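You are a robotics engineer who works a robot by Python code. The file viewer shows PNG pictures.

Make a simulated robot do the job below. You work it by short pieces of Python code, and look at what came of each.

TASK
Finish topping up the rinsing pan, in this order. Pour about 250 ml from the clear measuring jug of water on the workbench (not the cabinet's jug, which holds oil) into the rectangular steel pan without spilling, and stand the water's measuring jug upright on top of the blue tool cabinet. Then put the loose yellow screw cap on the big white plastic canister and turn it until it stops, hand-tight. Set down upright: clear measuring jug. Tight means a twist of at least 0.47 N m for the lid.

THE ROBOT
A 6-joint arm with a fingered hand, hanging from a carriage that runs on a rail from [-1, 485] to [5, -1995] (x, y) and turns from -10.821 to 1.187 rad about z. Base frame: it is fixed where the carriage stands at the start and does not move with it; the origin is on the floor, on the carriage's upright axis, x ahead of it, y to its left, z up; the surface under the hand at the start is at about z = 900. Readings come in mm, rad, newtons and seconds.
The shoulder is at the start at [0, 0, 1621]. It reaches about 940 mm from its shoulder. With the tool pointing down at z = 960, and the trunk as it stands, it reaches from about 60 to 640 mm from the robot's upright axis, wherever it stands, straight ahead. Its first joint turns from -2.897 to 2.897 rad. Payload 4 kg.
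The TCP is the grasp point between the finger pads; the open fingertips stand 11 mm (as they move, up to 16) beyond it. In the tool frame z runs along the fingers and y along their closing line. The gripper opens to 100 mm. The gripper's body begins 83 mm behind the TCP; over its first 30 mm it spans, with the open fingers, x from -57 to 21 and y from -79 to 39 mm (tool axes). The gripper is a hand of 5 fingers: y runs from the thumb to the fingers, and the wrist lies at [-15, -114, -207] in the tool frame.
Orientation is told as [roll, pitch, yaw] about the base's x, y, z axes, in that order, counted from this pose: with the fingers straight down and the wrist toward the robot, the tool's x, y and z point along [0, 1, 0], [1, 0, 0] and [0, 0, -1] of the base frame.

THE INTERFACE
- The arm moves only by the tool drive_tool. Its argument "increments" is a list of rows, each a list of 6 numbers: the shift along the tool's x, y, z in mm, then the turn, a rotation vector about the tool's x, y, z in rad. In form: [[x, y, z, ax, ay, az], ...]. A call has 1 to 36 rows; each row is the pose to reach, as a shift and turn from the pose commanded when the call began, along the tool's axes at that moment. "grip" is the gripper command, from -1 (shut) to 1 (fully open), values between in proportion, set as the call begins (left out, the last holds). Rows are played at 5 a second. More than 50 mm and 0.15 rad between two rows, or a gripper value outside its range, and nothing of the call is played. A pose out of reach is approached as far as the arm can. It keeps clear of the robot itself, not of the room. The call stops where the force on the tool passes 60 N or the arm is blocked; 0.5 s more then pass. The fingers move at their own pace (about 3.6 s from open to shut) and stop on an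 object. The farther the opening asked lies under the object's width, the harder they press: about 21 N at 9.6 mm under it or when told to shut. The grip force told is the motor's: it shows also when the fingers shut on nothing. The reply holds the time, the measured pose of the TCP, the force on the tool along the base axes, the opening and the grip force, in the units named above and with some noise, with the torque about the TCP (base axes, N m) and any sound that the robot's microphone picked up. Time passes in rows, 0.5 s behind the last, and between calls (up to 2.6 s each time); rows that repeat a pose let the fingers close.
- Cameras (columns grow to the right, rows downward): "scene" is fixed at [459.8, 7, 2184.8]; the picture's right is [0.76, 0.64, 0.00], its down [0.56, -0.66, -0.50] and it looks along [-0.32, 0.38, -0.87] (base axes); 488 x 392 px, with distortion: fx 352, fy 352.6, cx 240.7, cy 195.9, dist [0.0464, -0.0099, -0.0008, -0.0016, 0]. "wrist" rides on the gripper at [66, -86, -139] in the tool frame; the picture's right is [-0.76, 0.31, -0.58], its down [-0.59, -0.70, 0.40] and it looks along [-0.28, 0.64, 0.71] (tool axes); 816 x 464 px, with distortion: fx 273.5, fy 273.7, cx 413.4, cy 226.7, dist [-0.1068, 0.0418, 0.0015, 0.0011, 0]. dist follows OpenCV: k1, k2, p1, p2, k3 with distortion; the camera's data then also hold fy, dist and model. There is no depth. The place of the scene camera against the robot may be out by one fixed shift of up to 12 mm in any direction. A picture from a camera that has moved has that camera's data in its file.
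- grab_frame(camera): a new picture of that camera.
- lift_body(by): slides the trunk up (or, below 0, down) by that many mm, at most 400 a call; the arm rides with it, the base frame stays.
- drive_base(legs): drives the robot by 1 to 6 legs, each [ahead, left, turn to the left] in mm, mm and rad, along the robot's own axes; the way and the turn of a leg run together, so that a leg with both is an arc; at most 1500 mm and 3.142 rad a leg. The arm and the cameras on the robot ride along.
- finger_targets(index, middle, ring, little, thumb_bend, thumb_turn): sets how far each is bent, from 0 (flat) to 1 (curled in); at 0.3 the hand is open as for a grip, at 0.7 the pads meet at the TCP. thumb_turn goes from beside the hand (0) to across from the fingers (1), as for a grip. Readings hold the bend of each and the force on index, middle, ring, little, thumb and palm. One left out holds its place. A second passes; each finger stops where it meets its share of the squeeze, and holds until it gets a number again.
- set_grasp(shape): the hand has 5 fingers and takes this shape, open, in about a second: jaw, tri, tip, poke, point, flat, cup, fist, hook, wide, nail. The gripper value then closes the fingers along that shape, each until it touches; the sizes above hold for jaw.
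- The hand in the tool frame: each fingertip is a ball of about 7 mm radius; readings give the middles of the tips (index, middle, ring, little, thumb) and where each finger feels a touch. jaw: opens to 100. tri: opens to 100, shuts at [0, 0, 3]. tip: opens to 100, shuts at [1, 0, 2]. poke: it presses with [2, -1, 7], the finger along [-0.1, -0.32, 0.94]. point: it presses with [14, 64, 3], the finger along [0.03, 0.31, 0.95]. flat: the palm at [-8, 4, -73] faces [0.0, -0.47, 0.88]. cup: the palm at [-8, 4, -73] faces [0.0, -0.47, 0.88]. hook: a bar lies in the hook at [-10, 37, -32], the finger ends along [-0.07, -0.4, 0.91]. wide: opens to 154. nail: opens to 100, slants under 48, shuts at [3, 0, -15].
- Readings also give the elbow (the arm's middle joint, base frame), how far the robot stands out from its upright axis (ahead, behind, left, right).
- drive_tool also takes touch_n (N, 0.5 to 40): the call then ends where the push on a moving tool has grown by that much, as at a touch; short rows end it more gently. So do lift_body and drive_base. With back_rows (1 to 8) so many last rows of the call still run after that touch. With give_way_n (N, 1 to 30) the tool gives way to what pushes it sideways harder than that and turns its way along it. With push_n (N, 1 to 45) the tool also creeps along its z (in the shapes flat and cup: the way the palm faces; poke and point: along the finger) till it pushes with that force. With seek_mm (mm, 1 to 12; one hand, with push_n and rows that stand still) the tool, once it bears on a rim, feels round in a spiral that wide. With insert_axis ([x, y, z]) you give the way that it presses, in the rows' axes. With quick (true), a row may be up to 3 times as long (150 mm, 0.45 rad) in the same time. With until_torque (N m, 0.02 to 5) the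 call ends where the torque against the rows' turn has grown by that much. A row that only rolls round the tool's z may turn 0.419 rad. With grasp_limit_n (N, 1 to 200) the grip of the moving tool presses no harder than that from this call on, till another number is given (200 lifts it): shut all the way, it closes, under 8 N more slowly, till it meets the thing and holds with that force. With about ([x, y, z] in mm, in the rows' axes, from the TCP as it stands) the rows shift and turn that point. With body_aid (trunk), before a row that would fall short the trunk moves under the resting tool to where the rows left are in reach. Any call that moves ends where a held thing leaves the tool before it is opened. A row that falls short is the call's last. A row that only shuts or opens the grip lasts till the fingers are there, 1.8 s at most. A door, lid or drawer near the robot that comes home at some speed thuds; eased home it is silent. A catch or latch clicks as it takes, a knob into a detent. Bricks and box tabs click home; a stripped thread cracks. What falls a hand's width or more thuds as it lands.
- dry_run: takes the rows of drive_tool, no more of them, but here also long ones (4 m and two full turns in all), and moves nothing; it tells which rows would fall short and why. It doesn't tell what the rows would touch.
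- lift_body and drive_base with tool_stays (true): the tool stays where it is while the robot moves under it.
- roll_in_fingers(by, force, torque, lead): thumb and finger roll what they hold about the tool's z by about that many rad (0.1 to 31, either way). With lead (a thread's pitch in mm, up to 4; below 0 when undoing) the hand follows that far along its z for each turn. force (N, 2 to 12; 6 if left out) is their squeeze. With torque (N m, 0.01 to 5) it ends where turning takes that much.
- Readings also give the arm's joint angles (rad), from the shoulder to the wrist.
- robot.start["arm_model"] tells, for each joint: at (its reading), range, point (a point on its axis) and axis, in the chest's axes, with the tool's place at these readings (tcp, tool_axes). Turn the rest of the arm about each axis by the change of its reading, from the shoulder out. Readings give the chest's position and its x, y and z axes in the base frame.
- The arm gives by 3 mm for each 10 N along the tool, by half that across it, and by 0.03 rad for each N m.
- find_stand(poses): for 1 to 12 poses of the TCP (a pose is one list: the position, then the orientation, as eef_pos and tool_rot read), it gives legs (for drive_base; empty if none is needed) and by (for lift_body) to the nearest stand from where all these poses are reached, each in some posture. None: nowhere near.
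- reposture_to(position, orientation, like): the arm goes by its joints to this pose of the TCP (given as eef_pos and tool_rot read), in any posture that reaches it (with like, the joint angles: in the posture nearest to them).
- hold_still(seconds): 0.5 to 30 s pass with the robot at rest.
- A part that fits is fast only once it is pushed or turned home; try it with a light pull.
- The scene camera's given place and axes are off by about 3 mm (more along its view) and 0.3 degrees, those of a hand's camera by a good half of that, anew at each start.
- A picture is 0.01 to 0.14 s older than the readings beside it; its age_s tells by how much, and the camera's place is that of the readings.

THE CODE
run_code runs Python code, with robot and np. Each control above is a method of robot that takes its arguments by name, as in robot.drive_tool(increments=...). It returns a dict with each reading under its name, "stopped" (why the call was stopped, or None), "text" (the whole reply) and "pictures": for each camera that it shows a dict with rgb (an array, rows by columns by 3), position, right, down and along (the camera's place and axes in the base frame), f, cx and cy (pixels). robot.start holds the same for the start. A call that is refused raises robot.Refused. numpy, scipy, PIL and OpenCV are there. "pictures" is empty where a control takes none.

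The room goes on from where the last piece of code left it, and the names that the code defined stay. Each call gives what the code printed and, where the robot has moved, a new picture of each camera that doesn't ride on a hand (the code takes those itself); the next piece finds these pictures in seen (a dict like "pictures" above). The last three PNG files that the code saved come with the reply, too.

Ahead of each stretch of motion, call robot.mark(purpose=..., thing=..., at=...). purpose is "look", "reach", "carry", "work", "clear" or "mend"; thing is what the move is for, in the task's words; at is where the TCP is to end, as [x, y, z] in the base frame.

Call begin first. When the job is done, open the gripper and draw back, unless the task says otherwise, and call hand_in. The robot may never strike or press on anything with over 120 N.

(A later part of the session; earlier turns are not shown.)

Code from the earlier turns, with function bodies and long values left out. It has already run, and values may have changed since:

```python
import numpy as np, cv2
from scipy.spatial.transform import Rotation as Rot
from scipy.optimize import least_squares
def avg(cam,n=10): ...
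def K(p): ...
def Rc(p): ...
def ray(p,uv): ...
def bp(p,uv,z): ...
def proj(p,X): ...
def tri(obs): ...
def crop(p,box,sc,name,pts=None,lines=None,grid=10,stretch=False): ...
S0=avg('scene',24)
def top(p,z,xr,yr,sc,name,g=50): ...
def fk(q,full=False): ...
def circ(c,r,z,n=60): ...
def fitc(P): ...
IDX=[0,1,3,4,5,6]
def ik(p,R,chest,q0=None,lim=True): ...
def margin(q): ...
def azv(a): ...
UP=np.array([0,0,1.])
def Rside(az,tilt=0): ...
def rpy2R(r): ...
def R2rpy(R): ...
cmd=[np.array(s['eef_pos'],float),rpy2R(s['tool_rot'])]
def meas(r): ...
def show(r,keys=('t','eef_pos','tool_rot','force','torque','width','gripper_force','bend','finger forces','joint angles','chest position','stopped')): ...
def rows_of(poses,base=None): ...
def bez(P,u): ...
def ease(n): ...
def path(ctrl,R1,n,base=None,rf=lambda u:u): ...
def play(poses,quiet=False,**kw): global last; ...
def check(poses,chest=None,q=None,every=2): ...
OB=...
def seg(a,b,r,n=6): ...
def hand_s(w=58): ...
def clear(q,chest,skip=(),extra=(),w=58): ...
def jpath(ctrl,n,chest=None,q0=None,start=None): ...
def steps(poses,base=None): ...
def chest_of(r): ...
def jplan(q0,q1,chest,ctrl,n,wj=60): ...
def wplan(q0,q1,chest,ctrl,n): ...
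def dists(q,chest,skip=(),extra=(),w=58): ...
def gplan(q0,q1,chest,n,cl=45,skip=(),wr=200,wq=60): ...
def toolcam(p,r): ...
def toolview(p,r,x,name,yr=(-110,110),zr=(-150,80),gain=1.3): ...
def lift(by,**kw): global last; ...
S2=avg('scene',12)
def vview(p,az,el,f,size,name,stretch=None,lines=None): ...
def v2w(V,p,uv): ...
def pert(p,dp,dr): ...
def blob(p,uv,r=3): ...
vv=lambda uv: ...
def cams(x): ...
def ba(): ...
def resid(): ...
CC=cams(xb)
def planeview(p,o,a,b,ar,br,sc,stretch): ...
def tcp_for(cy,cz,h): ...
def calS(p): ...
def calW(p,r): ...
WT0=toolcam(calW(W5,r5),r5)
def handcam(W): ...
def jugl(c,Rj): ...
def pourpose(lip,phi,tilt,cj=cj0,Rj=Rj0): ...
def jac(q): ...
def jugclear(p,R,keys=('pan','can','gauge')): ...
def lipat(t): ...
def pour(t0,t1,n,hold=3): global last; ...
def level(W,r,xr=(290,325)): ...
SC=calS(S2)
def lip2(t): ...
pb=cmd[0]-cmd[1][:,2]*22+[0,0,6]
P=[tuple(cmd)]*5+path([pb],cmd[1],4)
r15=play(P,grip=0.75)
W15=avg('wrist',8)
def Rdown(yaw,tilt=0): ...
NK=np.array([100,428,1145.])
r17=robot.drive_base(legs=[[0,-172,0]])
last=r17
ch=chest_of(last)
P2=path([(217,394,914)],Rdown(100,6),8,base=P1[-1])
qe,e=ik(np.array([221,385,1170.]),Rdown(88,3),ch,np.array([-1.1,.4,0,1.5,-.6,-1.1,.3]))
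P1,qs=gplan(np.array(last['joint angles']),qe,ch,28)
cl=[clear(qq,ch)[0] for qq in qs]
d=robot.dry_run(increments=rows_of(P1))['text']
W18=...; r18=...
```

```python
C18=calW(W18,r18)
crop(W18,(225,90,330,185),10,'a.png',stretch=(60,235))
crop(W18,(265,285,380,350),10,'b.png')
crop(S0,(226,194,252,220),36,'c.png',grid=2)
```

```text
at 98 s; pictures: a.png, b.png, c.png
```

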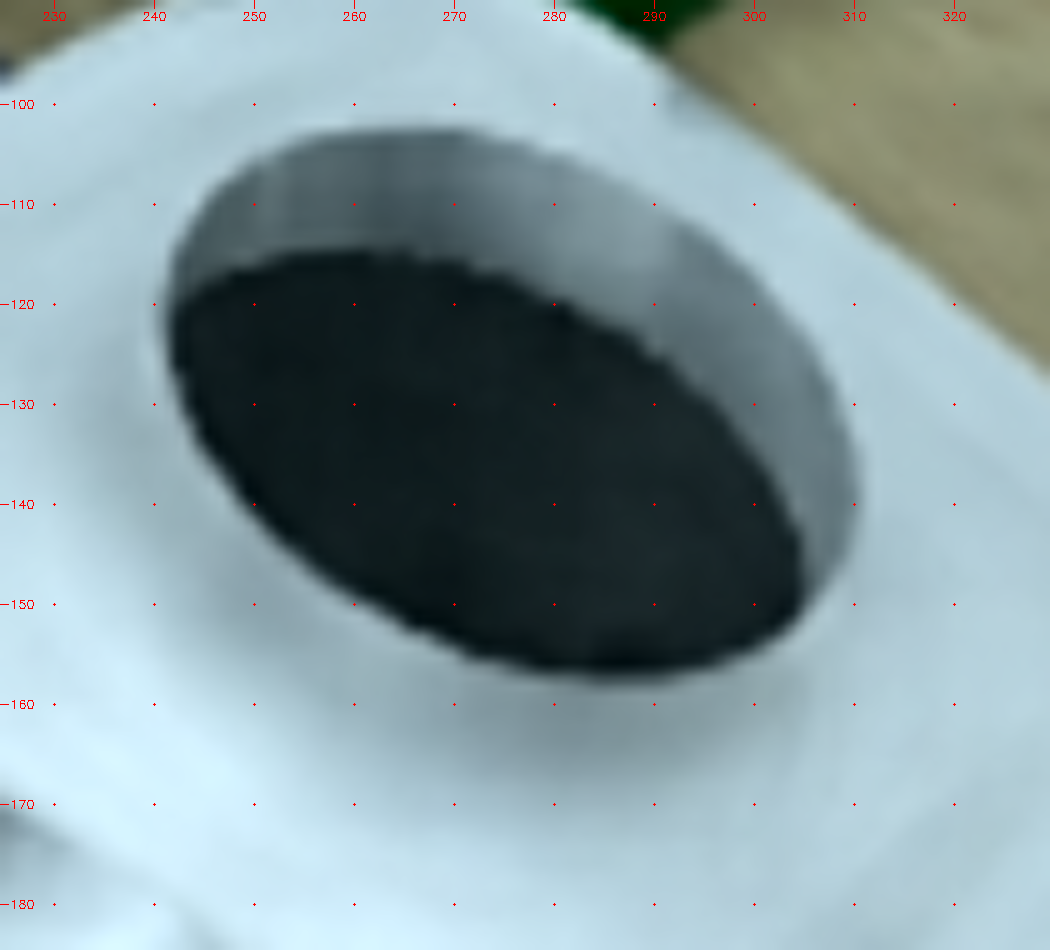

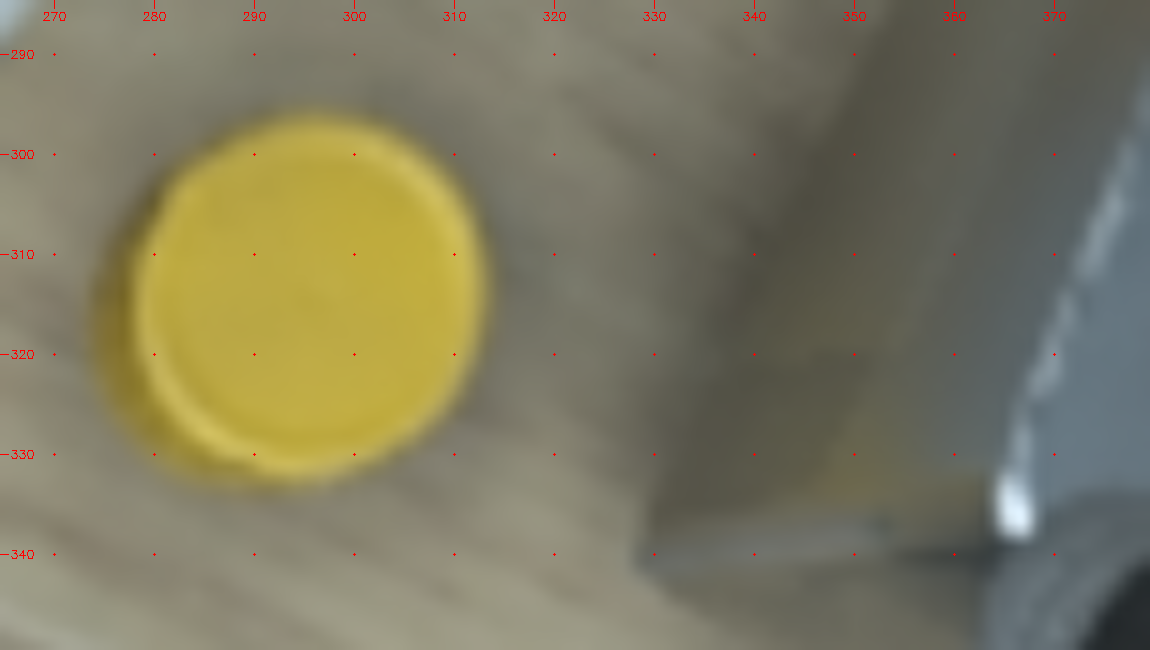

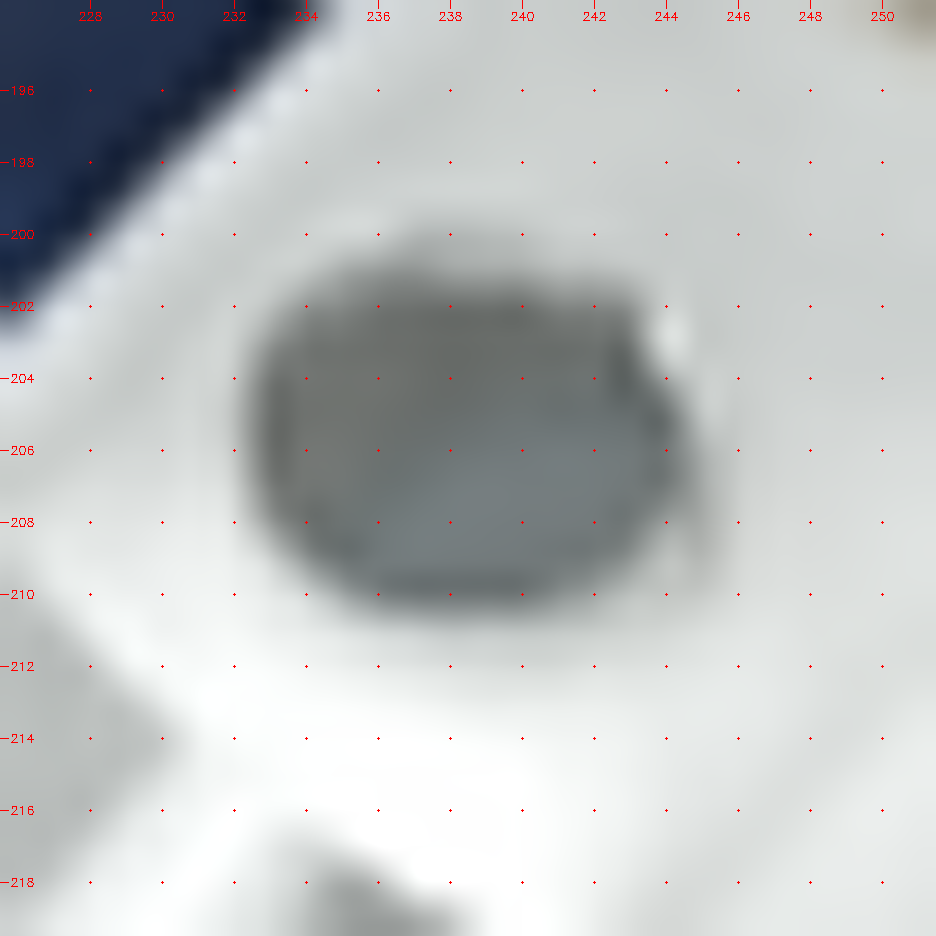

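```python
nk18=[(241.3,120),(243,112.5),(248,106.8),(256,103),(266,102.2),(278,104.3),(290,110),(300,118),(307.5,127.5),(310.7,138),(309.3,146),(303.5,153.2),(296,156.8),(286,158.2),(274,156.5),(260,150.3),(250,142),(243.5,131.5)]
nklow=[(246,117.3),(254,114.7),(264,114.7),(274,117),(284,121.3),(294,128.5),(301.5,137.5),(305,146)]
nkS=[(232.4,205),(233.3,208.2),(235.5,210.2),(238.5,210.7),(242,210),(244.5,207.3),(244.7,204.5),(238.5,199.5),(233.5,201.8)]
for z in (1130,1140,1150,1160,1170): print(z,fitc(bp(C18,nk18,z)),fitc(bp(CC['S'],nkS,z))[:2],'low',fitc(bp(C18,nklow,z-10))[:2])
cp18=[(278,315),(281,304),(288,298.3),(296,296.2),(305,298),(311.5,304.5),(313.6,313),(311,323),(304,330.3),(294,333),(284.5,329.5),(279.5,322)]
cpb=[(274,317),(275,324),(278.5,329.5),(283,332.5),(288,333.7),(275.5,310)]
def ymask(p,box):
    x0,y0,x1,y1=box;f=cv2.resize(p['f32'][y0:y1,x0:x1],None,fx=8,fy=8,interpolation=cv2.INTER_CUBIC);return f
f=ymask(S2,(245,246,269,270));m=(f[...,0]>205)&(f[...,2]<110);Y,X=np.nonzero(m);cS=(245+(X.mean()+.5)/8-.5,246+(Y.mean()+.5)/8-.5);print(cS)
for z in (912,918,924): print(z,fitc(bp(C18,cp18,z)),bp(SC,cS,z))
print('cap bottom',fitc(bp(C18,cpb,900)),bp(C18,cpb,900))
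print('pan FL bottom',bp(C18,(328.5,341),900),'rim',bp(C18,[(366,336),(378,298),(405,237)],1010),'knots',bp(C18,[blob(W18,(386,214.5)),blob(W18,(521,417),2)],900))
top(C18,1010,(100,400),(320,560),4,'a.png',20)
```

```text
1130 (array([ 96.135, 447.053]), np.float64(24.9287904811124), np.float64(0.22094504846578808)) (array([ 94.492, 436.961]), np.float64(21.573991016068128)) low (array([ 97.755, 441.194]), np.float64(26.276555713304646))
1140 (array([ 99.017, 438.509]), np.float64(23.485454005504376), np.float64(0.20815268905322434)) (array([ 98.024, 432.861]), np.float64(21.369326586066204)) low (array([100.391, 433.438]), np.float64(24.838449815486015))
1150 (array([101.899, 429.964]), np.float64(22.042117529892), np.float64(0.19536032964066885)) (array([101.555, 428.761]), np.float64(21.164662156053055)) low (array([103.027, 425.682]), np.float64(23.400343917673435))
1160 (array([104.781, 421.42 ]), np.float64(20.598781054287787), np.float64(0.18256797022811538)) (array([105.087, 424.66 ]), np.float64(20.95999772604849)) low (array([105.662, 417.926]), np.float64(21.96223801985616))
1170 (array([107.663, 412.875]), np.float64(19.155444578682943), np.float64(0.16977561081557327)) (array([108.619, 420.56 ]), np.float64(20.75533329603313)) low (array([108.298, 410.169]), np.float64(20.524132122041706))
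(np.float64(256.5631147253056), np.float64(258.2307942250948))
912 (array([221.003, 395.581]), np.float64(24.074641404826128), np.float64(0.31513455394635387)) [216.461 395.876 912.   ]
918 (array([219.85 , 394.105]), np.float64(23.70494143296206), np.float64(0.31029521973699964)) [217.642 394.032 918.   ]
924 (array([218.696, 392.629]), np.float64(23.33524146109396), np.float64(0.3054558855276304)) [218.822 392.187 924.   ]
cap bottom (array([218.869, 392.303]), np.float64(22.748207563254226), np.float64(0.14293614929172238)) [[199.323 381.14  900.   ]
 [205.254 374.115 900.   ]
 [212.93  370.184 900.   ]
 [220.095 369.508 900.   ]
 [226.721 371.073 900.   ]
 [196.114 389.776 900.   ]]
pan FL bottom [282.912 387.308 900.   ] rim [[ 283.631  386.895 1010.   ]
 [ 279.625  434.284 1010.   ]
 [ 282.759  537.426 1010.   ]] knots [[277.578 641.991 900.   ]
 [759.448 423.998 900.   ]]
at 98 s; pictures: a.png
```

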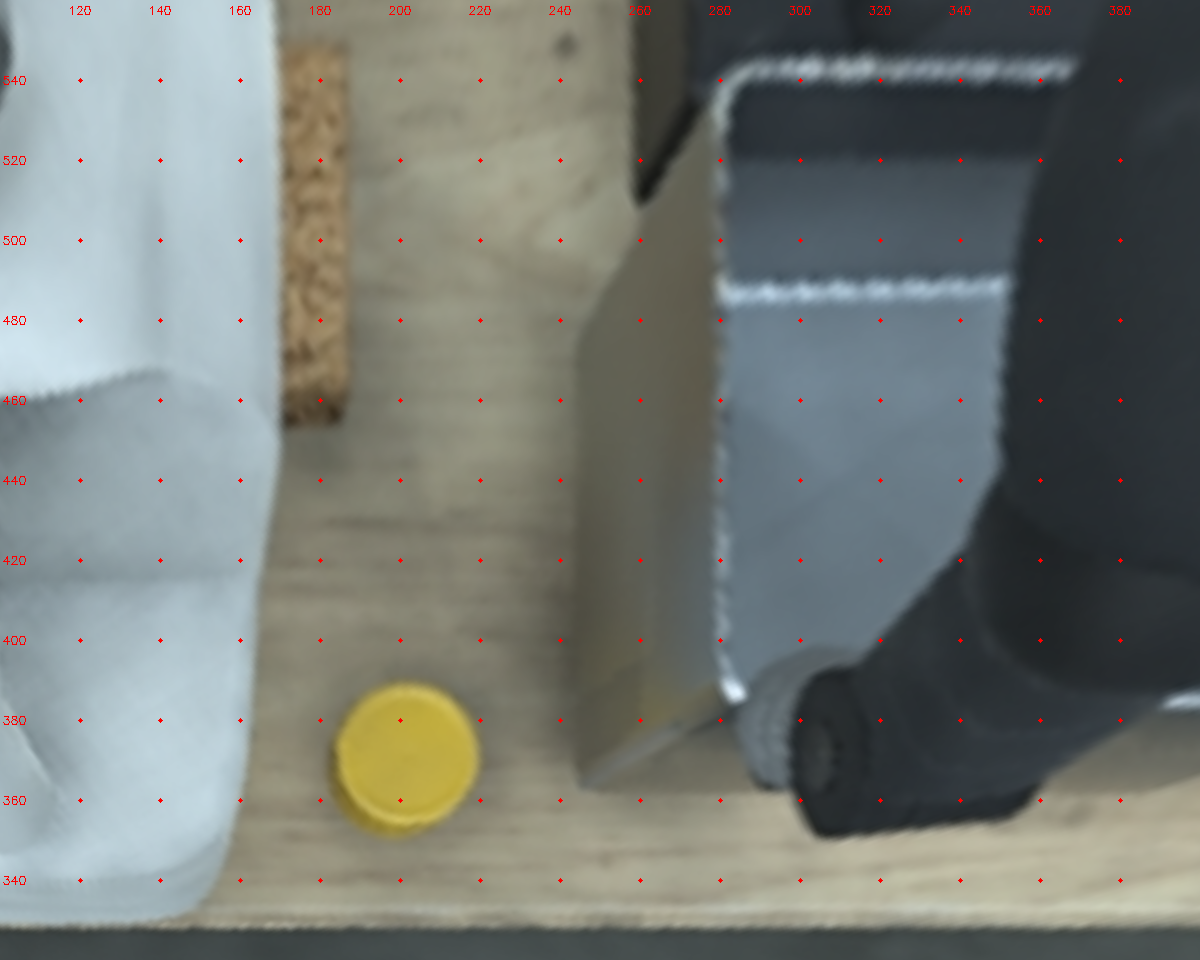

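```python
TILT=6.5
CAP=np.array([218.8,392.6]);RP=Rdown(93,TILT)
pp=np.r_[CAP,913.5]-RP@[-.4,0,3]
OB['pan']=([278,384,900],[476,545,1011]);OB['can']=([40,348,900],[165,510,1140])
P=path([np.r_[pp[:2],1080],pp],RP,16)
qq=np.array(last['joint angles']);ch=chest_of(last)
for p,R in P[3::3]: qq,e=ik(p,R,ch,qq);print(p.round(0),clear(qq,ch,skip=('bench',),w=43))
d=robot.dry_run(increments=rows_of(P))['text'];print(d)
if d.startswith('every'):
    r19=play(P)
    W19=avg('wrist',12);S19=avg('scene',8);C19=calW(W19,r19)
    crop(W19,(0,0,816,464),2,'a.png',grid=50,lines=[proj(C19,circ(CAP,23.3,922)),proj(C19,circ(CAP,23.3,900))])
    crop(W19,(320,200,480,380),6,'b.png')
```

```text
[ 220.  387. 1142.] [(35, 'can'), (123, 'pan')]
[ 219.  390. 1086.] [(26, 'can'), (68, 'pan')]
[ 218.  392. 1010.] [(4, 'pan'), (17, 'can')]
[218. 393. 943.] [(5, 'pan'), (16, 'can')]
[218. 393. 916.] [(6, 'pan'), (15, 'can')]
every row is in reach
fingertips at the last pose, as now bent (base frame): [[207.0, 434.0, 911.0], [224.0, 435.0, 912.0], [236.0, 375.0, 959.0], [245.0, 377.0, 967.0], [220.0, 347.0, 912.0]]
t=101.6; eef_pos=[215.7, 391.3, 915.4]; tool_rot=[-0.109, -0.003, 1.623]; force=[-0.8, 0.1, 0.0]; torque=[0.01, 0.02, -0.03]; width=71.9; gripper_force=0.1; bend=[0.41, 0.41, 0.94, 0.95, 0.41, 0.99]; finger forces=[0.0, 0.1, 0.1, 0.1, 0.0, 0.0]; joint angles=[-1.075, 0.433, 0.0, 0.899, -0.319, -0.693, -0.3]; chest position=[-0.5, -171.4, 1555.0]; stopped=None
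at 102 s; pictures: scene, a.png, b.png
```

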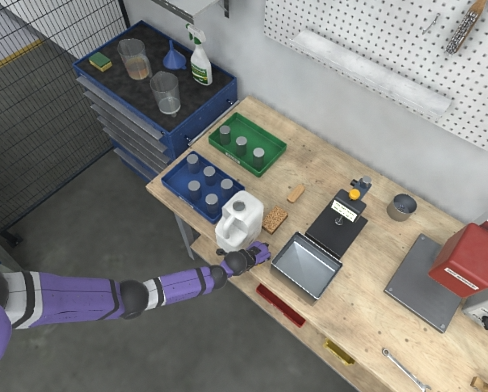

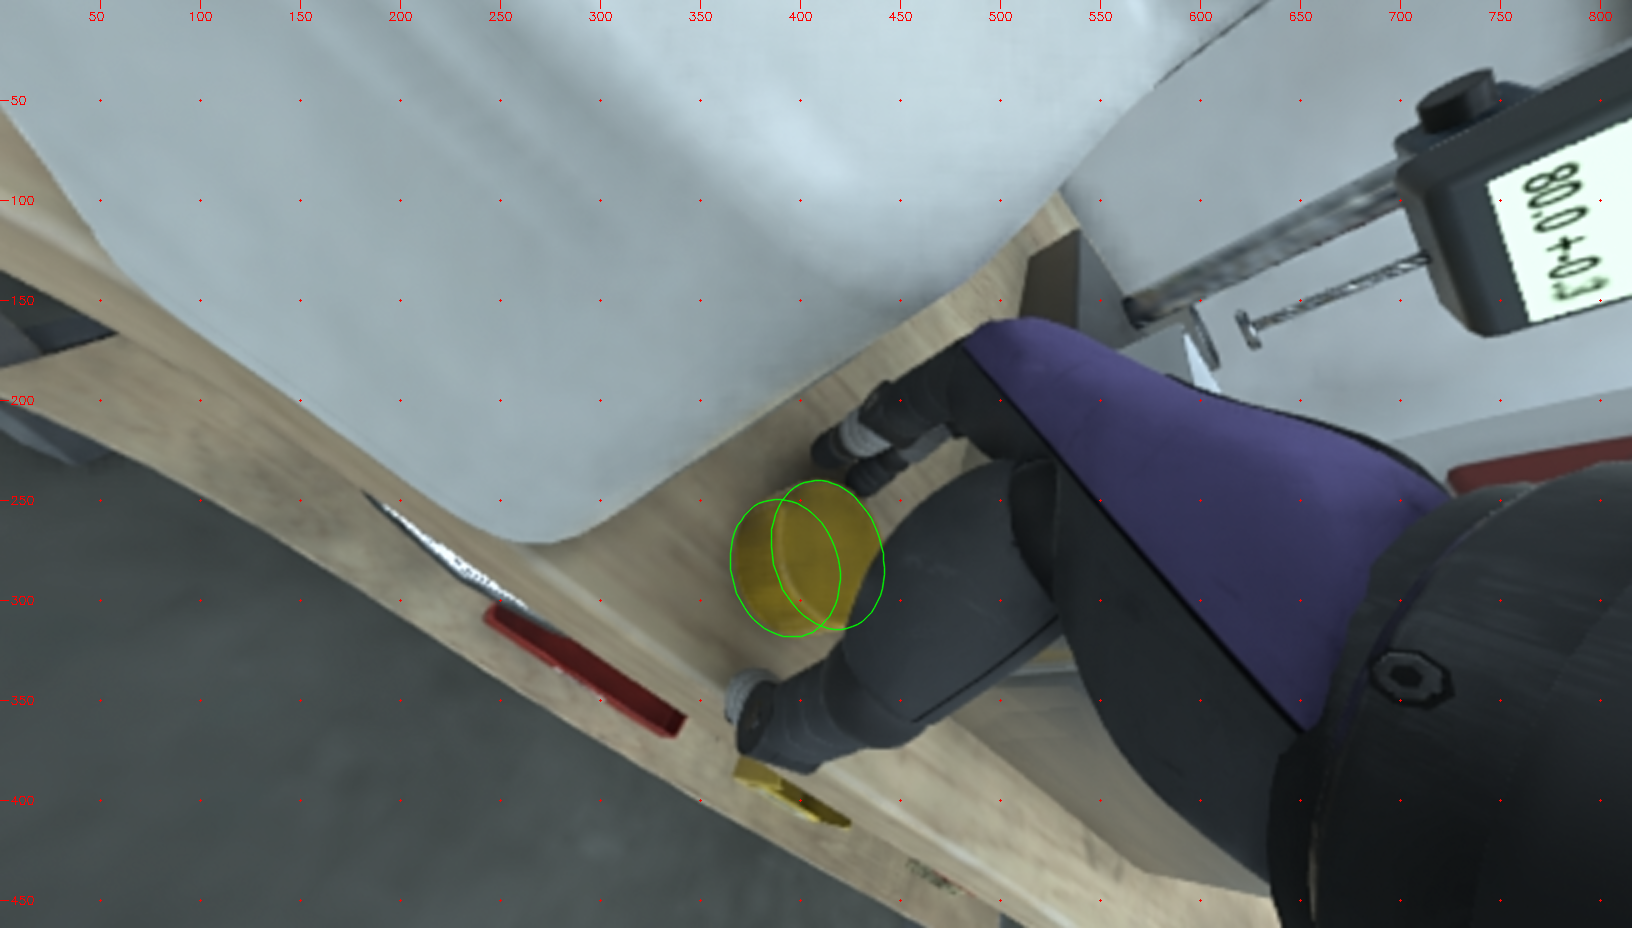

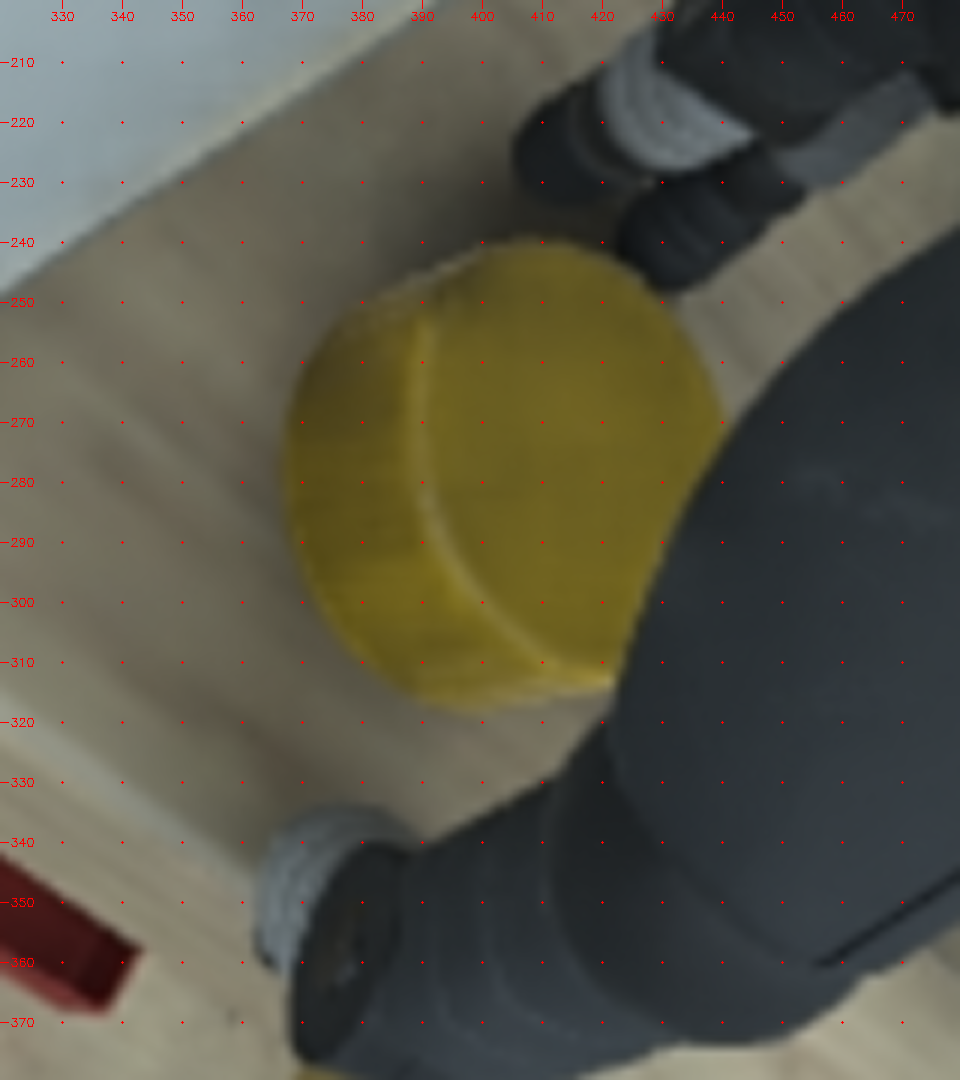

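```python
cmd[:]=meas(r19)
pp2=pp+[0.4,0,0]
r20=play([(pp2,RP)]*10,grip=-1);print(r20['text'])
W20=avg('wrist',12);C20=calW(W20,r20)
crop(W20,(320,200,480,380),6,'b.png',lines=[proj(C20,circ(CAP,23.1,922)),proj(C20,circ(CAP,23.1,900))],stretch=(0,170))
```

```text
t=104.0; eef_pos=[218.7, 391.5, 916.2]; tool_rot=[-0.114, 0.004, 1.624]; force=[-0.7, -0.1, -0.4]; torque=[-0.01, 0.0, -0.02]; width=40.3; gripper_force=3.7; bend=[0.56, 0.55, 0.94, 0.95, 0.5, 1.0]; finger forces=[1.0, 0.0, 0.0, 0.1, 1.1, 0.0]; joint angles=[-1.077, 0.438, 0.0, 0.897, -0.312, -0.7, -0.307]; chest position=[-0.5, -171.4, 1555.0]; stopped=None
t: 104.0
eef_pos: [218.7, 391.5, 916.2]
tool_rot: [-0.114, 0.004, 1.624]
force: [-0.7, -0.1, -0.4]
mean force: [0.08, 0.05, -0.1]
torque: [-0.01, 0.0, -0.02]
width: 40.3
gripper_force: 3.7
shape: tri
bend: [0.56, 0.55, 0.94, 0.95, 0.5, 1.0]
finger forces: [1.0, 0.0, 0.0, 0.1, 1.1, 0.0]
fingertips: [[8.7, 23.7, 3.9], [-9.2, 25.8, 4.7], [-23.1, -16.3, -41.3], [-33.4, -15.9, -47.6], [-0.3, -35.0, 2.9]]
touch: [[6.6, 18.7, 5.3], -, -, -, [0.2, -28.3, 2.8]]
joint angles: [-1.077, 0.438, 0.0, 0.897, -0.312, -0.7, -0.307]
elbow: [90.3, -5.4, 1235.8]
joints allow a turn about the tool's z of: [1.222, -0.349]
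trunk travel left (down, up): [-510.0, 90.0]
robot x, y, heading: [0.7, -170.8, 0.002]
stands out: [269.0, 96.0, 623.0, 96.0]
chest position: [-0.5, -171.4, 1555.0]
chest axes: [[1.0, -0.0019, 0.0], [0.0019, 1.0, 0.0], [0.0, 0.0, 1.0]]
at 104 s; pictures: scene, b.png
```

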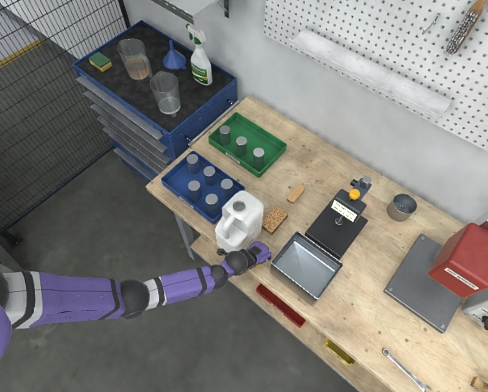

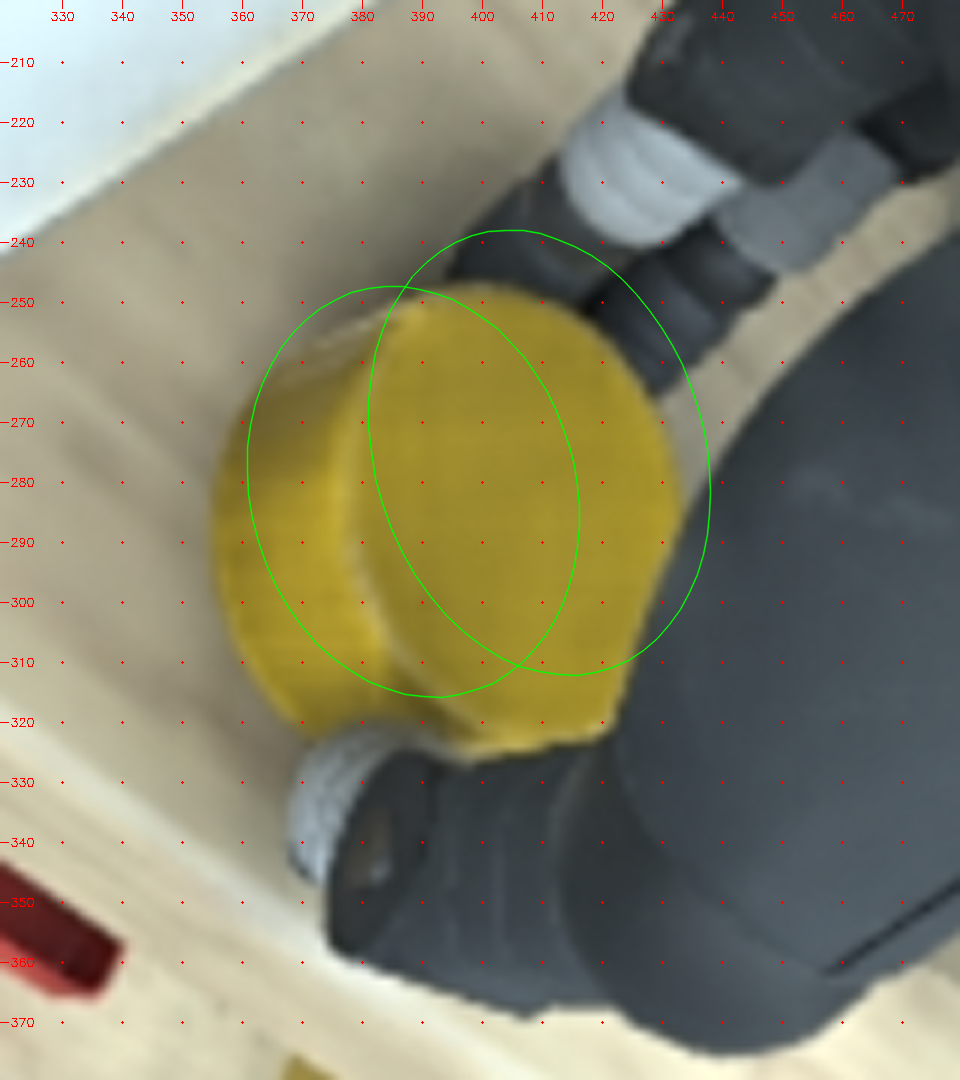

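```python
r21=robot.hold_still(seconds=0.8);last=r21;print(r21['text'])
W21=avg('wrist',12);C21=calW(W21,r21)
crop(W21,(320,200,480,380),6,'b.png',stretch=(0,170))
```

```text
t: 104.8
eef_pos: [218.7, 391.5, 916.2]
tool_rot: [-0.114, 0.004, 1.624]
force: [-0.1, -0.2, -0.2]
mean force: [-0.1, -0.19, 0.18]
torque: [-0.01, -0.03, -0.01]
width: 35.7
gripper_force: 14.3
shape: tri
bend: [0.57, 0.58, 0.98, 1.0, 0.55, 1.0]
finger forces: [8.3, 5.8, 0.0, 0.0, 14.2, 0.1]
fingertips: [[8.9, 23.1, 3.4], [-9.1, 22.9, 2.8], [-22.8, -18.7, -47.0], [-30.5, -18.5, -56.0], [-0.3, -32.4, 2.8]]
touch: [[8.1, 19.0, 3.6], [-6.9, 19.0, 2.4], -, -, [-1.2, -27.2, 2.8]]
joint angles: [-1.077, 0.438, 0.0, 0.897, -0.312, -0.7, -0.307]
elbow: [90.3, -5.4, 1235.8]
trunk travel left (down, up): [-510.0, 90.0]
robot x, y, heading: [0.7, -170.8, 0.002]
stands out: [269.0, 96.0, 622.0, 96.0]
chest position: [-0.5, -171.4, 1555.0]
chest axes: [[1.0, -0.0019, 0.0], [0.0019, 1.0, 0.0], [0.0, 0.0, 1.0]]
at 105 s; pictures: scene, b.png
```

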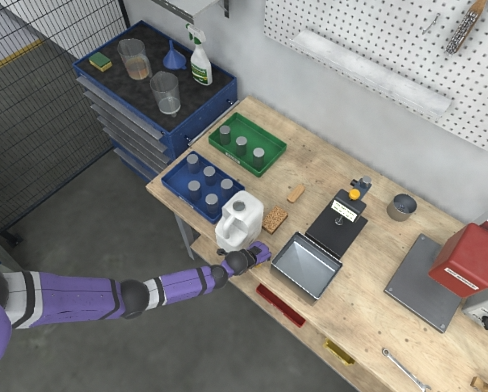

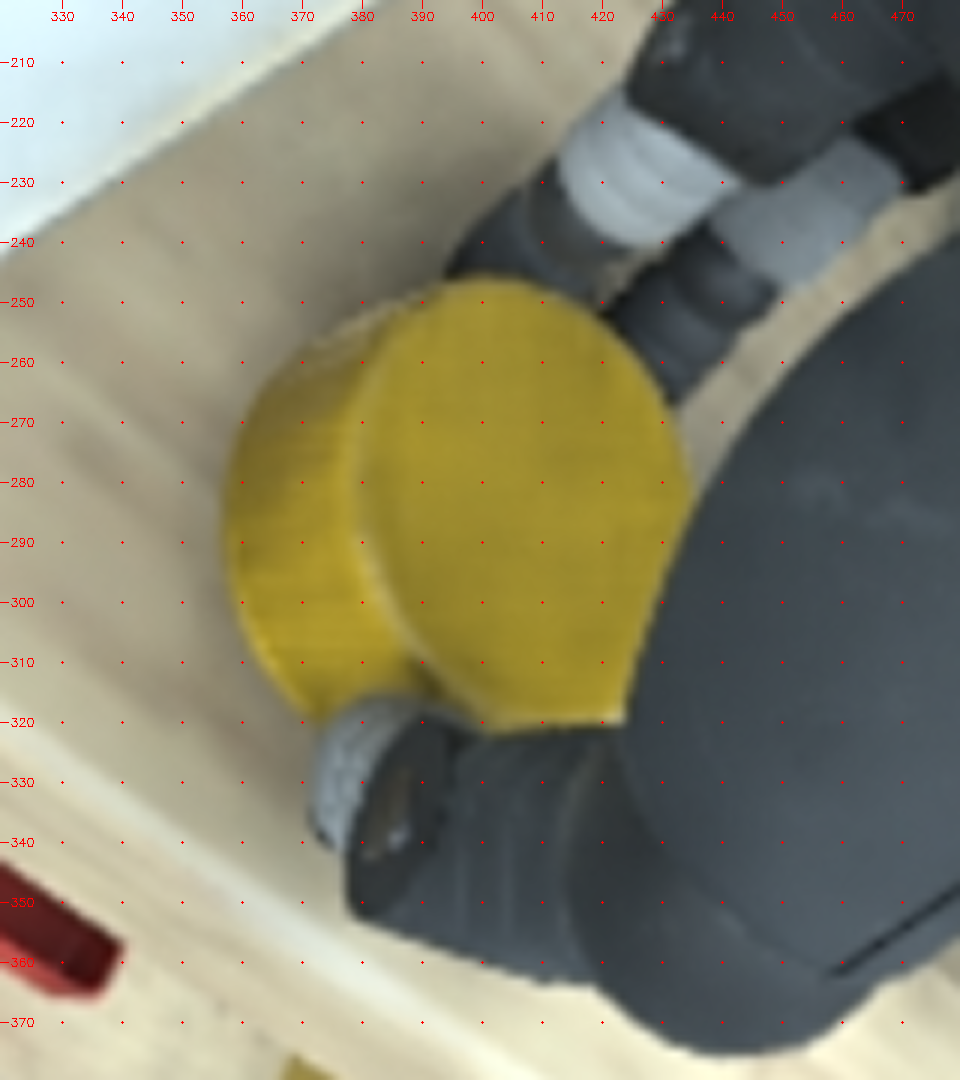

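```python
def capedges(W,box=(330,215,470,350),th=None):
    x0,y0,x1,y1=box;f=cv2.resize(W['f32'][y0:y1,x0:x1],None,fx=4,fy=4,interpolation=cv2.INTER_CUBIC)
    yl=cv2.GaussianBlur((f[...,0]+f[...,1])/2-f[...,2],(0,0),2);sat=yl/np.maximum(cv2.GaussianBlur(f[...,0],(0,0),2),25)
    m=(sat>(th or .42)).astype(np.uint8);c=max(cv2.findContours(m,cv2.RETR_EXTERNAL,cv2.CHAIN_APPROX_NONE)[0],key=cv2.contourArea)[::5,0].astype(float)
    return np.c_[x0+(c[:,0]+.5)/4-.5,y0+(c[:,1]+.5)/4-.5]
def capmodel(c,ax,r=23.1,h=22.):
    ax=ax/np.linalg.norm(ax);u=np.cross(ax,[0,1,.01]);u/=np.linalg.norm(u);v=np.cross(ax,u);a=np.linspace(0,2*np.pi,73)[:,None]
    ring=lambda rr,d:c+ax*d+rr*(np.cos(a)*u+np.sin(a)*v)
    return [ring(r,0),ring(r,h-1.8),ring(r-.55,h-.55),ring(r-1.8,h)]
def hulld(Pts,E):
    H=cv2.convexHull(Pts.astype(np.float32),returnPoints=False)[:,0];A=Pts[H];B=np.roll(A,-1,0);t=B-A;k=np.linalg.norm(t,axis=1)>1e-6;A,t=A[k],t[k];t/=np.linalg.norm(t,axis=1,keepdims=True);n=np.c_[t[:,1],-t[:,0]]
    if ((A.mean(0)-A)*n).sum(1).mean()>0:n=-n
    return ((E[:,None]-A[None])*n[None]).sum(2).max(1)
def capfit(W,c0,ax0,r=23.1,h=22.,free=False,wax=.05,name='b.png',box=(330,215,470,350)):
    Wt=dict(W);Wt.update({k:WT0[k] for k in('position','right','down','along')});E=capedges(W,box)
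    x=np.r_[c0,0,0,r,h];keep=np.ones(len(E),bool)
    mod=lambda x:capmodel(x[:3],ax0+[x[3],x[4],0],x[5],x[6])
    for it,tol in enumerate((4,2,1.2,1.0)):
        d=hulld(proj(Wt,np.concatenate(mod(x))),E);keep=(d>-tol)&(d<3*tol)
        rs=least_squares(lambda x:np.r_[hulld(proj(Wt,np.concatenate(mod(x))),E[keep]),x[3:5]/wax,(x[5:]-[r,h])*(.5 if free else 50),((x[:3]-c0)@ax0)*(5 if free else .3)],x,diff_step=None,x_scale=[1,1,1,.02,.02,1,1]);x=rs.x
    if name: crop(W,(box[0]-10,box[1]-15,box[2]+10,box[3]+30),6,name,pts=E[keep],lines=[proj(Wt,mod(x)[i]) for i in(0,2)],grid=0)
    ax=ax0+[x[3],x[4],0];ax/=np.linalg.norm(ax)
    print('cap bottom centre',x[:3],'axis',ax,'r,h',x[5:],'rms',np.sqrt(np.mean(rs.fun**2)).round(2),keep.sum(),len(E));return x[:3],ax,x[5],x[6]
p_,R_=meas(r19);o19=capfit(W19,R_.T@(np.r_[CAP,900]-p_),R_.T@UP,free=True,wax=.001,name='a.png');print(R_@o19[0]+p_)
CR,CH=o19[2],o19[3]
p_,R_=meas(r21);o21=capfit(W21,R_.T@(np.r_[CAP+[0,-5],900]-p_),R_.T@UP,CR,CH);print(R_@o21[0]+p_,R_@o21[1])
NK=np.array([102.7,427.5,1153.])
ch2=chest_of(last)+[0,0,88]
for z in (1150,1185):
    qc,e=ik(np.r_[NK[:2],z],Rdown(80,TILT),ch2,np.array([-1.3,.4,0,1.5,0,-1.2,0]))
    for sg in(1,-1):
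        q=qc
        for y in range(80,80+sg*90,sg*10):
            R=Rdown(y,TILT);q,e=ik(np.r_[NK[:2],z]+R[:,1]*4,R,ch2,q)
            if abs(y-80)>=30:print(z,y,q[IDX].round(2),round(e,1),round(np.linalg.svd(jac(q))[1][-1]))
            if e>1:break
```

```text
cap bottom centre [-0.505  3.424 15.556] axis [-0.109  0.003 -0.994] r,h [22.729 23.557] rms 0.3 136 171
[217.71  394.88  900.001]
cap bottom centre [ 2.748 -4.425 15.567] axis [-0.077  0.011 -0.997] r,h [22.728 23.558] rms 0.38 117 183
[217.981 386.967 900.439] [-0.037  0.013  0.999]
1150 110 [-1.2   0.47  1.32 -0.77 -1.08  0.06] 0.0 78
1150 120 [-1.16  0.54  1.21 -0.98 -1.03  0.05] 0.0 96
1150 130 [-1.12  0.62  1.07 -1.13 -0.97 -0.02] 0.0 97
1150 140 [-1.11  0.71  0.89 -1.22 -0.93 -0.14] 0.0 80
1150 150 [-1.1   0.82  0.67 -1.27 -0.9  -0.32] 0.0 59
1150 160 [-1.1   0.97  0.34 -1.22 -0.87 -0.6 ] 0.0 30
1150 50 [-1.66  0.56  1.16  1.13 -1.   -0.42] 0.0 100
1150 40 [-1.69  0.65  1.01  1.25 -0.95 -0.33] 0.0 92
1150 30 [-1.71  0.74  0.83  1.33 -0.92 -0.18] 0.0 74
1150 20 [-1.71  0.85  0.59  1.35 -0.9   0.02] 0.0 52
1150 10 [-1.71  1.04  0.18  1.24 -0.88  0.38] 0.0 18
1150 0 [-1.7   1.11  0.03  1.22 -0.91  0.58] 15.6 8
1185 110 [-1.19  0.51  1.37 -0.95 -1.14  0.23] 0.0 69
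1185 120 [-1.14  0.58  1.26 -1.14 -1.07  0.22] 0.0 89
1185 130 [-1.12  0.65  1.12 -1.27 -1.    0.14] 0.0 97
1185 140 [-1.1   0.74  0.96 -1.36 -0.95  0.02] 0.0 83
1185 150 [-1.09  0.84  0.75 -1.4  -0.92 -0.15] 0.0 65
1185 160 [-1.09  0.97  0.47 -1.38 -0.9  -0.4 ] 0.0 42
1185 50 [-1.67  0.61  1.22  1.28 -1.03 -0.59] 0.0 95
1185 40 [-1.69  0.68  1.07  1.39 -0.97 -0.49] 0.0 93
1185 30 [-1.71  0.77  0.9   1.46 -0.93 -0.35] 0.0 78
1185 20 [-1.72  0.89  0.64  1.47 -0.91 -0.12] 3.3 56
at 105 s; pictures: a.png, b.png
```

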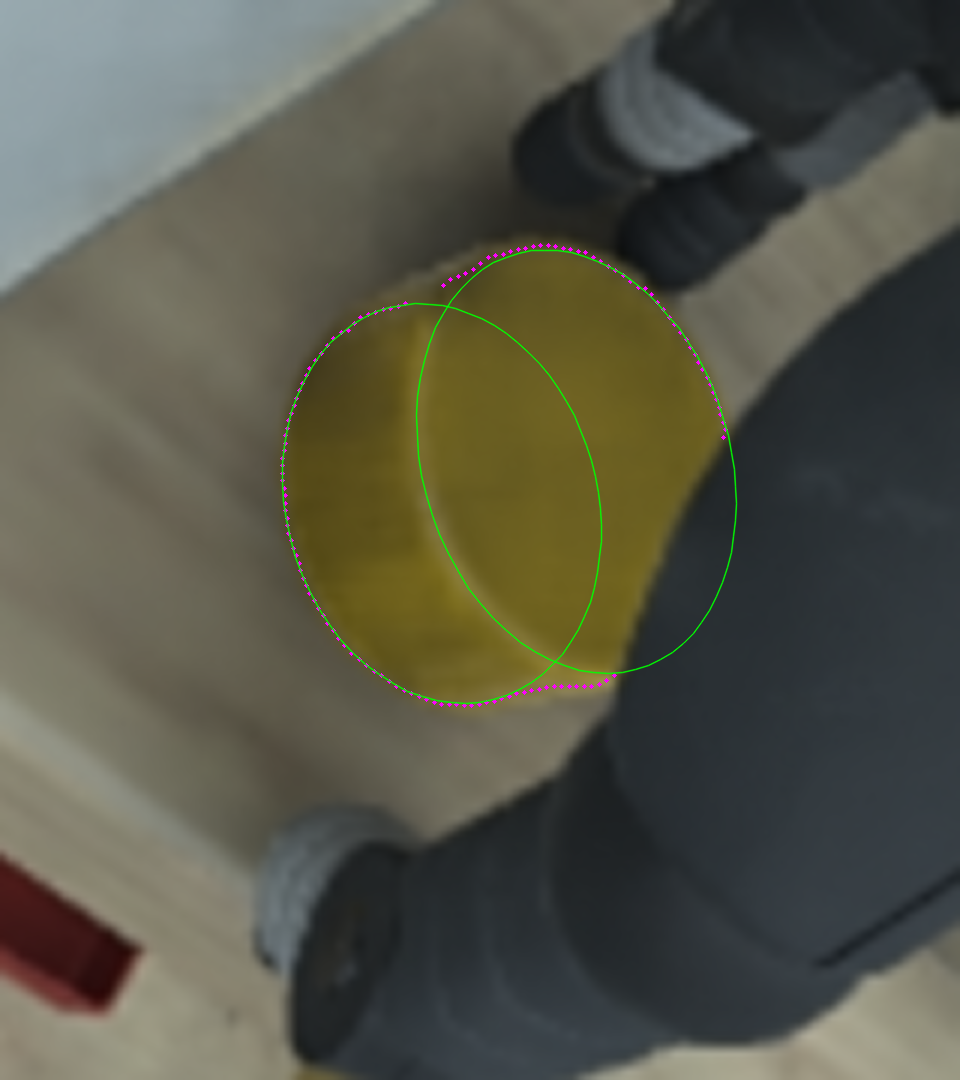

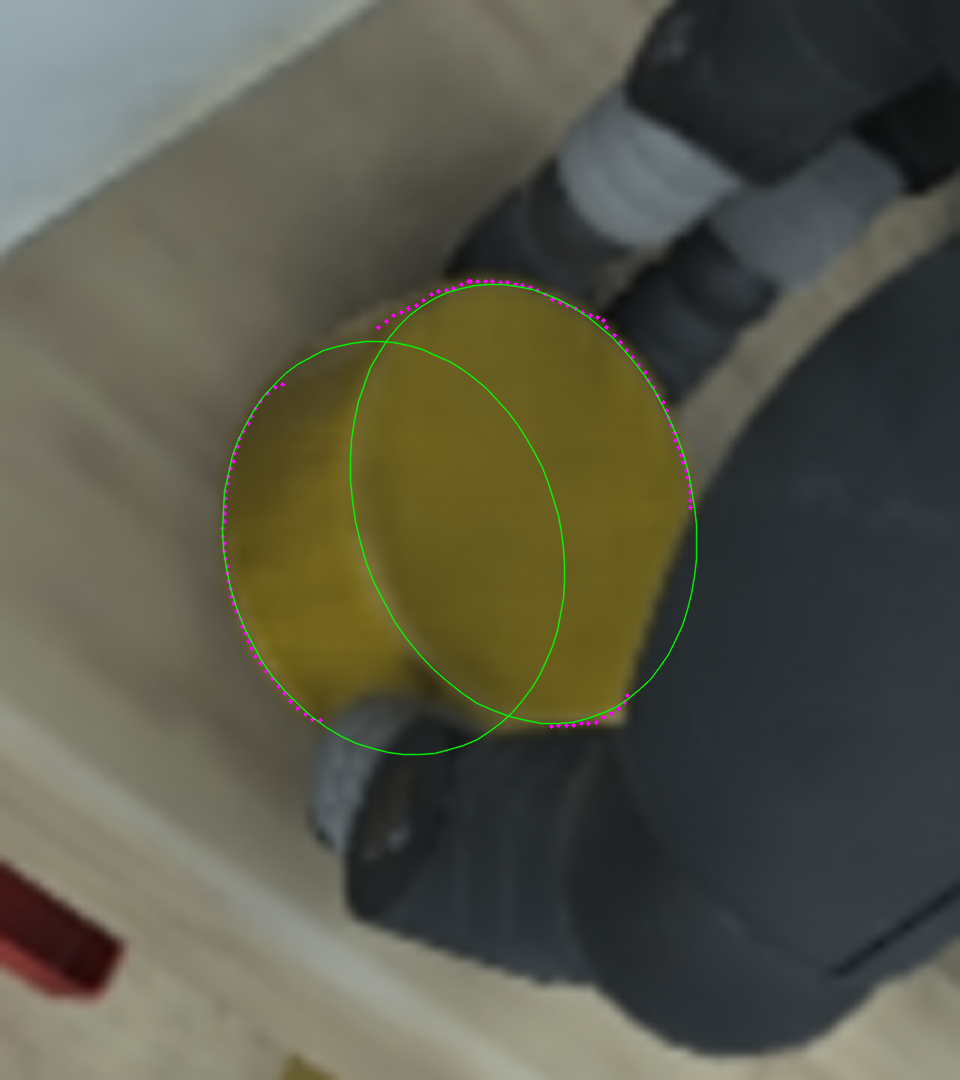

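```python
cb,cax=np.array([2.5,-4.4,15.6]),np.array([-.095,.005,-.995]);cax/=np.linalg.norm(cax)
def cappose(xyz,yaw):
    R=Rdown(yaw);a=R@cax;v=np.cross(a,UP);R=Rot.from_rotvec(v/max(np.linalg.norm(v),1e-9)*np.arcsin(np.linalg.norm(v))).as_matrix()@R
    return np.array(xyz,float)-R@cb,R
pe,Re=cappose(NK+[0,0,20],148)
robot.mark(purpose='carry',thing='loose yellow screw cap',at=[float(a) for a in pe-[0,0,30]])
r22=lift(86)
cmd[:]=meas(r22)
p0=cmd[0]
P=path([p0+[0,0,150],p0+[-5,3,235],(p0+pe)/2*[1,1,0]+[-30,8,1215],pe],Re,20,rf=lambda u:u**2.2)
qq=np.array(last['joint angles']);ch=chest_of(last);ok=True
for p,R in P:
    qq,e=ik(p,R,ch,qq);c=clear(qq,ch,skip=('bench',),w=30,extra=[(np.array([0,-4,3.]),27)]);print(p.round(0),qq[IDX].round(2),round(e,1),c)
d=robot.dry_run(increments=rows_of(P))['text'];print(d,steps(P))
```

```text
t=106.4; eef_pos=[219.9, 392.4, 1002.4]; tool_rot=[-0.114, 0.004, 1.622]; force=[0.3, -0.2, 0.7]; torque=[-0.03, 0.01, -0.04]; width=36.1; gripper_force=14.5; bend=[0.57, 0.58, 1.0, 1.0, 0.55, 1.0]; finger forces=[8.3, 5.7, 0.0, 0.0, 14.1, 0.0]; joint angles=[-1.077, 0.44, 0.0, 0.895, -0.312, -0.7, -0.309]; chest position=[0.6, -171.5, 1641.9]; stopped=None
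[ 220.  392. 1006.] [-1.08  0.43  0.92 -0.31 -0.71 -0.3 ] 0.0 [(3, 'pan'), (17, 'can')]
[ 220.  392. 1017.] [-1.08  0.42  0.97 -0.33 -0.75 -0.28] 0.0 [(7, 'pan'), (17, 'can')]
[ 220.  392. 1034.] [-1.07  0.41  1.05 -0.35 -0.81 -0.25] 0.0 [(20, 'can'), (20, 'pan')]
[ 219.  393. 1056.] [-1.07  0.4   1.13 -0.39 -0.88 -0.21] 0.0 [(21, 'can'), (41, 'pan')]
[ 218.  393. 1081.] [-1.06  0.39  1.22 -0.45 -0.96 -0.16] 0.0 [(20, 'can'), (63, 'pan')]
[ 216.  394. 1108.] [-1.05  0.4   1.29 -0.54 -1.03 -0.09] 0.0 [(24, 'can'), (85, 'pan')]
[ 213.  395. 1134.] [-1.03  0.42  1.35 -0.66 -1.08  0.01] 0.0 [(21, 'can'), (110, 'pan')]
[ 207.  397. 1158.] [-1.02  0.45  1.38 -0.82 -1.12  0.13] 0.0 [(18, 'can'), (133, 'pan')]
[ 199.  399. 1178.] [-1.01  0.49  1.38 -0.98 -1.14  0.24] 0.0 [(22, 'can'), (155, 'pan')]
[ 188.  403. 1193.] [-1.01  0.54  1.37 -1.12 -1.14  0.33] 0.0 [(28, 'can'), (173, 'pan')]
[ 175.  407. 1202.] [-1.02  0.58  1.34 -1.24 -1.12  0.38] 0.0 [(34, 'can'), (187, 'pan')]
[ 161.  411. 1207.] [-1.03  0.61  1.3  -1.32 -1.09  0.39] 0.0 [(37, 'can'), (198, 'pan')]
[ 147.  415. 1208.] [-1.04  0.65  1.24 -1.37 -1.05  0.36] 0.0 [(38, 'can'), (206, 'pan')]
[ 134.  419. 1206.] [-1.05  0.68  1.17 -1.4  -1.02  0.3 ] 0.0 [(36, 'can'), (211, 'pan')]
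[ 123.  423. 1202.] [-1.06  0.71  1.09 -1.42 -0.99  0.22] 0.0 [(32, 'can'), (215, 'pan')]
[ 114.  426. 1198.] [-1.07  0.75  1.   -1.43 -0.96  0.13] 0.0 [(28, 'can'), (209, 'trays')]
[ 107.  428. 1194.] [-1.08  0.78  0.91 -1.43 -0.94  0.04] 0.0 [(24, 'can'), (203, 'trays')]
[ 103.  430. 1191.] [-1.09  0.81  0.84 -1.42 -0.93 -0.03] 0.0 [(21, 'can'), (198, 'trays')]
[ 100.  430. 1189.] [-1.09  0.84  0.78 -1.42 -0.92 -0.08] 0.0 [(19, 'can'), (195, 'trays')]
[ 100.  431. 1189.] [-1.09  0.84  0.77 -1.42 -0.92 -0.1 ] 0.0 [(19, 'can'), (194, 'trays')]
every row is in reach
fingertips at the last pose, as now bent (base frame): [[75.0, 435.0, 1184.0], [84.0, 450.0, 1186.0], [125.0, 435.0, 1245.0], [127.0, 443.0, 1254.0], [126.0, 414.0, 1185.0]] (np.float64(26.924031982459795), np.float64(0.10188610065353426))
at 106 s; pictures: scene
```

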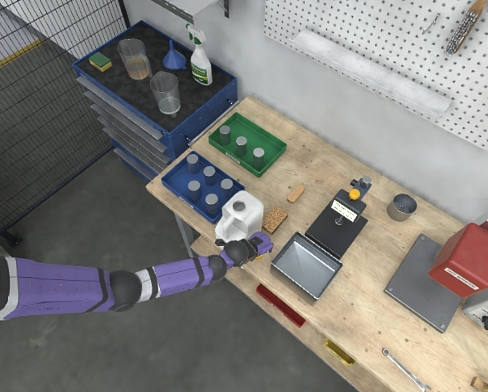

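```python
r23=play(P)
W23=avg('wrist',12);S23=avg('scene',6);C23=calW(W23,r23)
crop(W23,(0,0,816,464),2,'a.png',grid=50)
crop(W23,(310,225,450,360),8,'c.png',stretch=(30,220))
o23=capfit(W23,cb,cax,CR,CH)
```

```text
t=110.8; eef_pos=[99.8, 430.0, 1187.6]; tool_rot=[-0.1, -0.004, 2.582]; force=[0.5, -0.6, 0.1]; torque=[0.03, -0.01, -0.03]; width=36.0; gripper_force=15.1; bend=[0.57, 0.58, 1.0, 1.0, 0.55, 1.0]; finger forces=[8.8, 5.8, 0.0, 0.1, 13.6, 0.0]; joint angles=[-1.091, 0.836, 0.0, 0.782, -1.422, -0.922, -0.089]; chest position=[0.6, -171.4, 1641.9]; stopped=None
cap bottom centre [ 2.672 -4.397 15.735] axis [-0.094  0.019 -0.995] r,h [22.728 23.558] rms 0.41 132 183
at 111 s; pictures: scene, a.png, c.png, b.png
```

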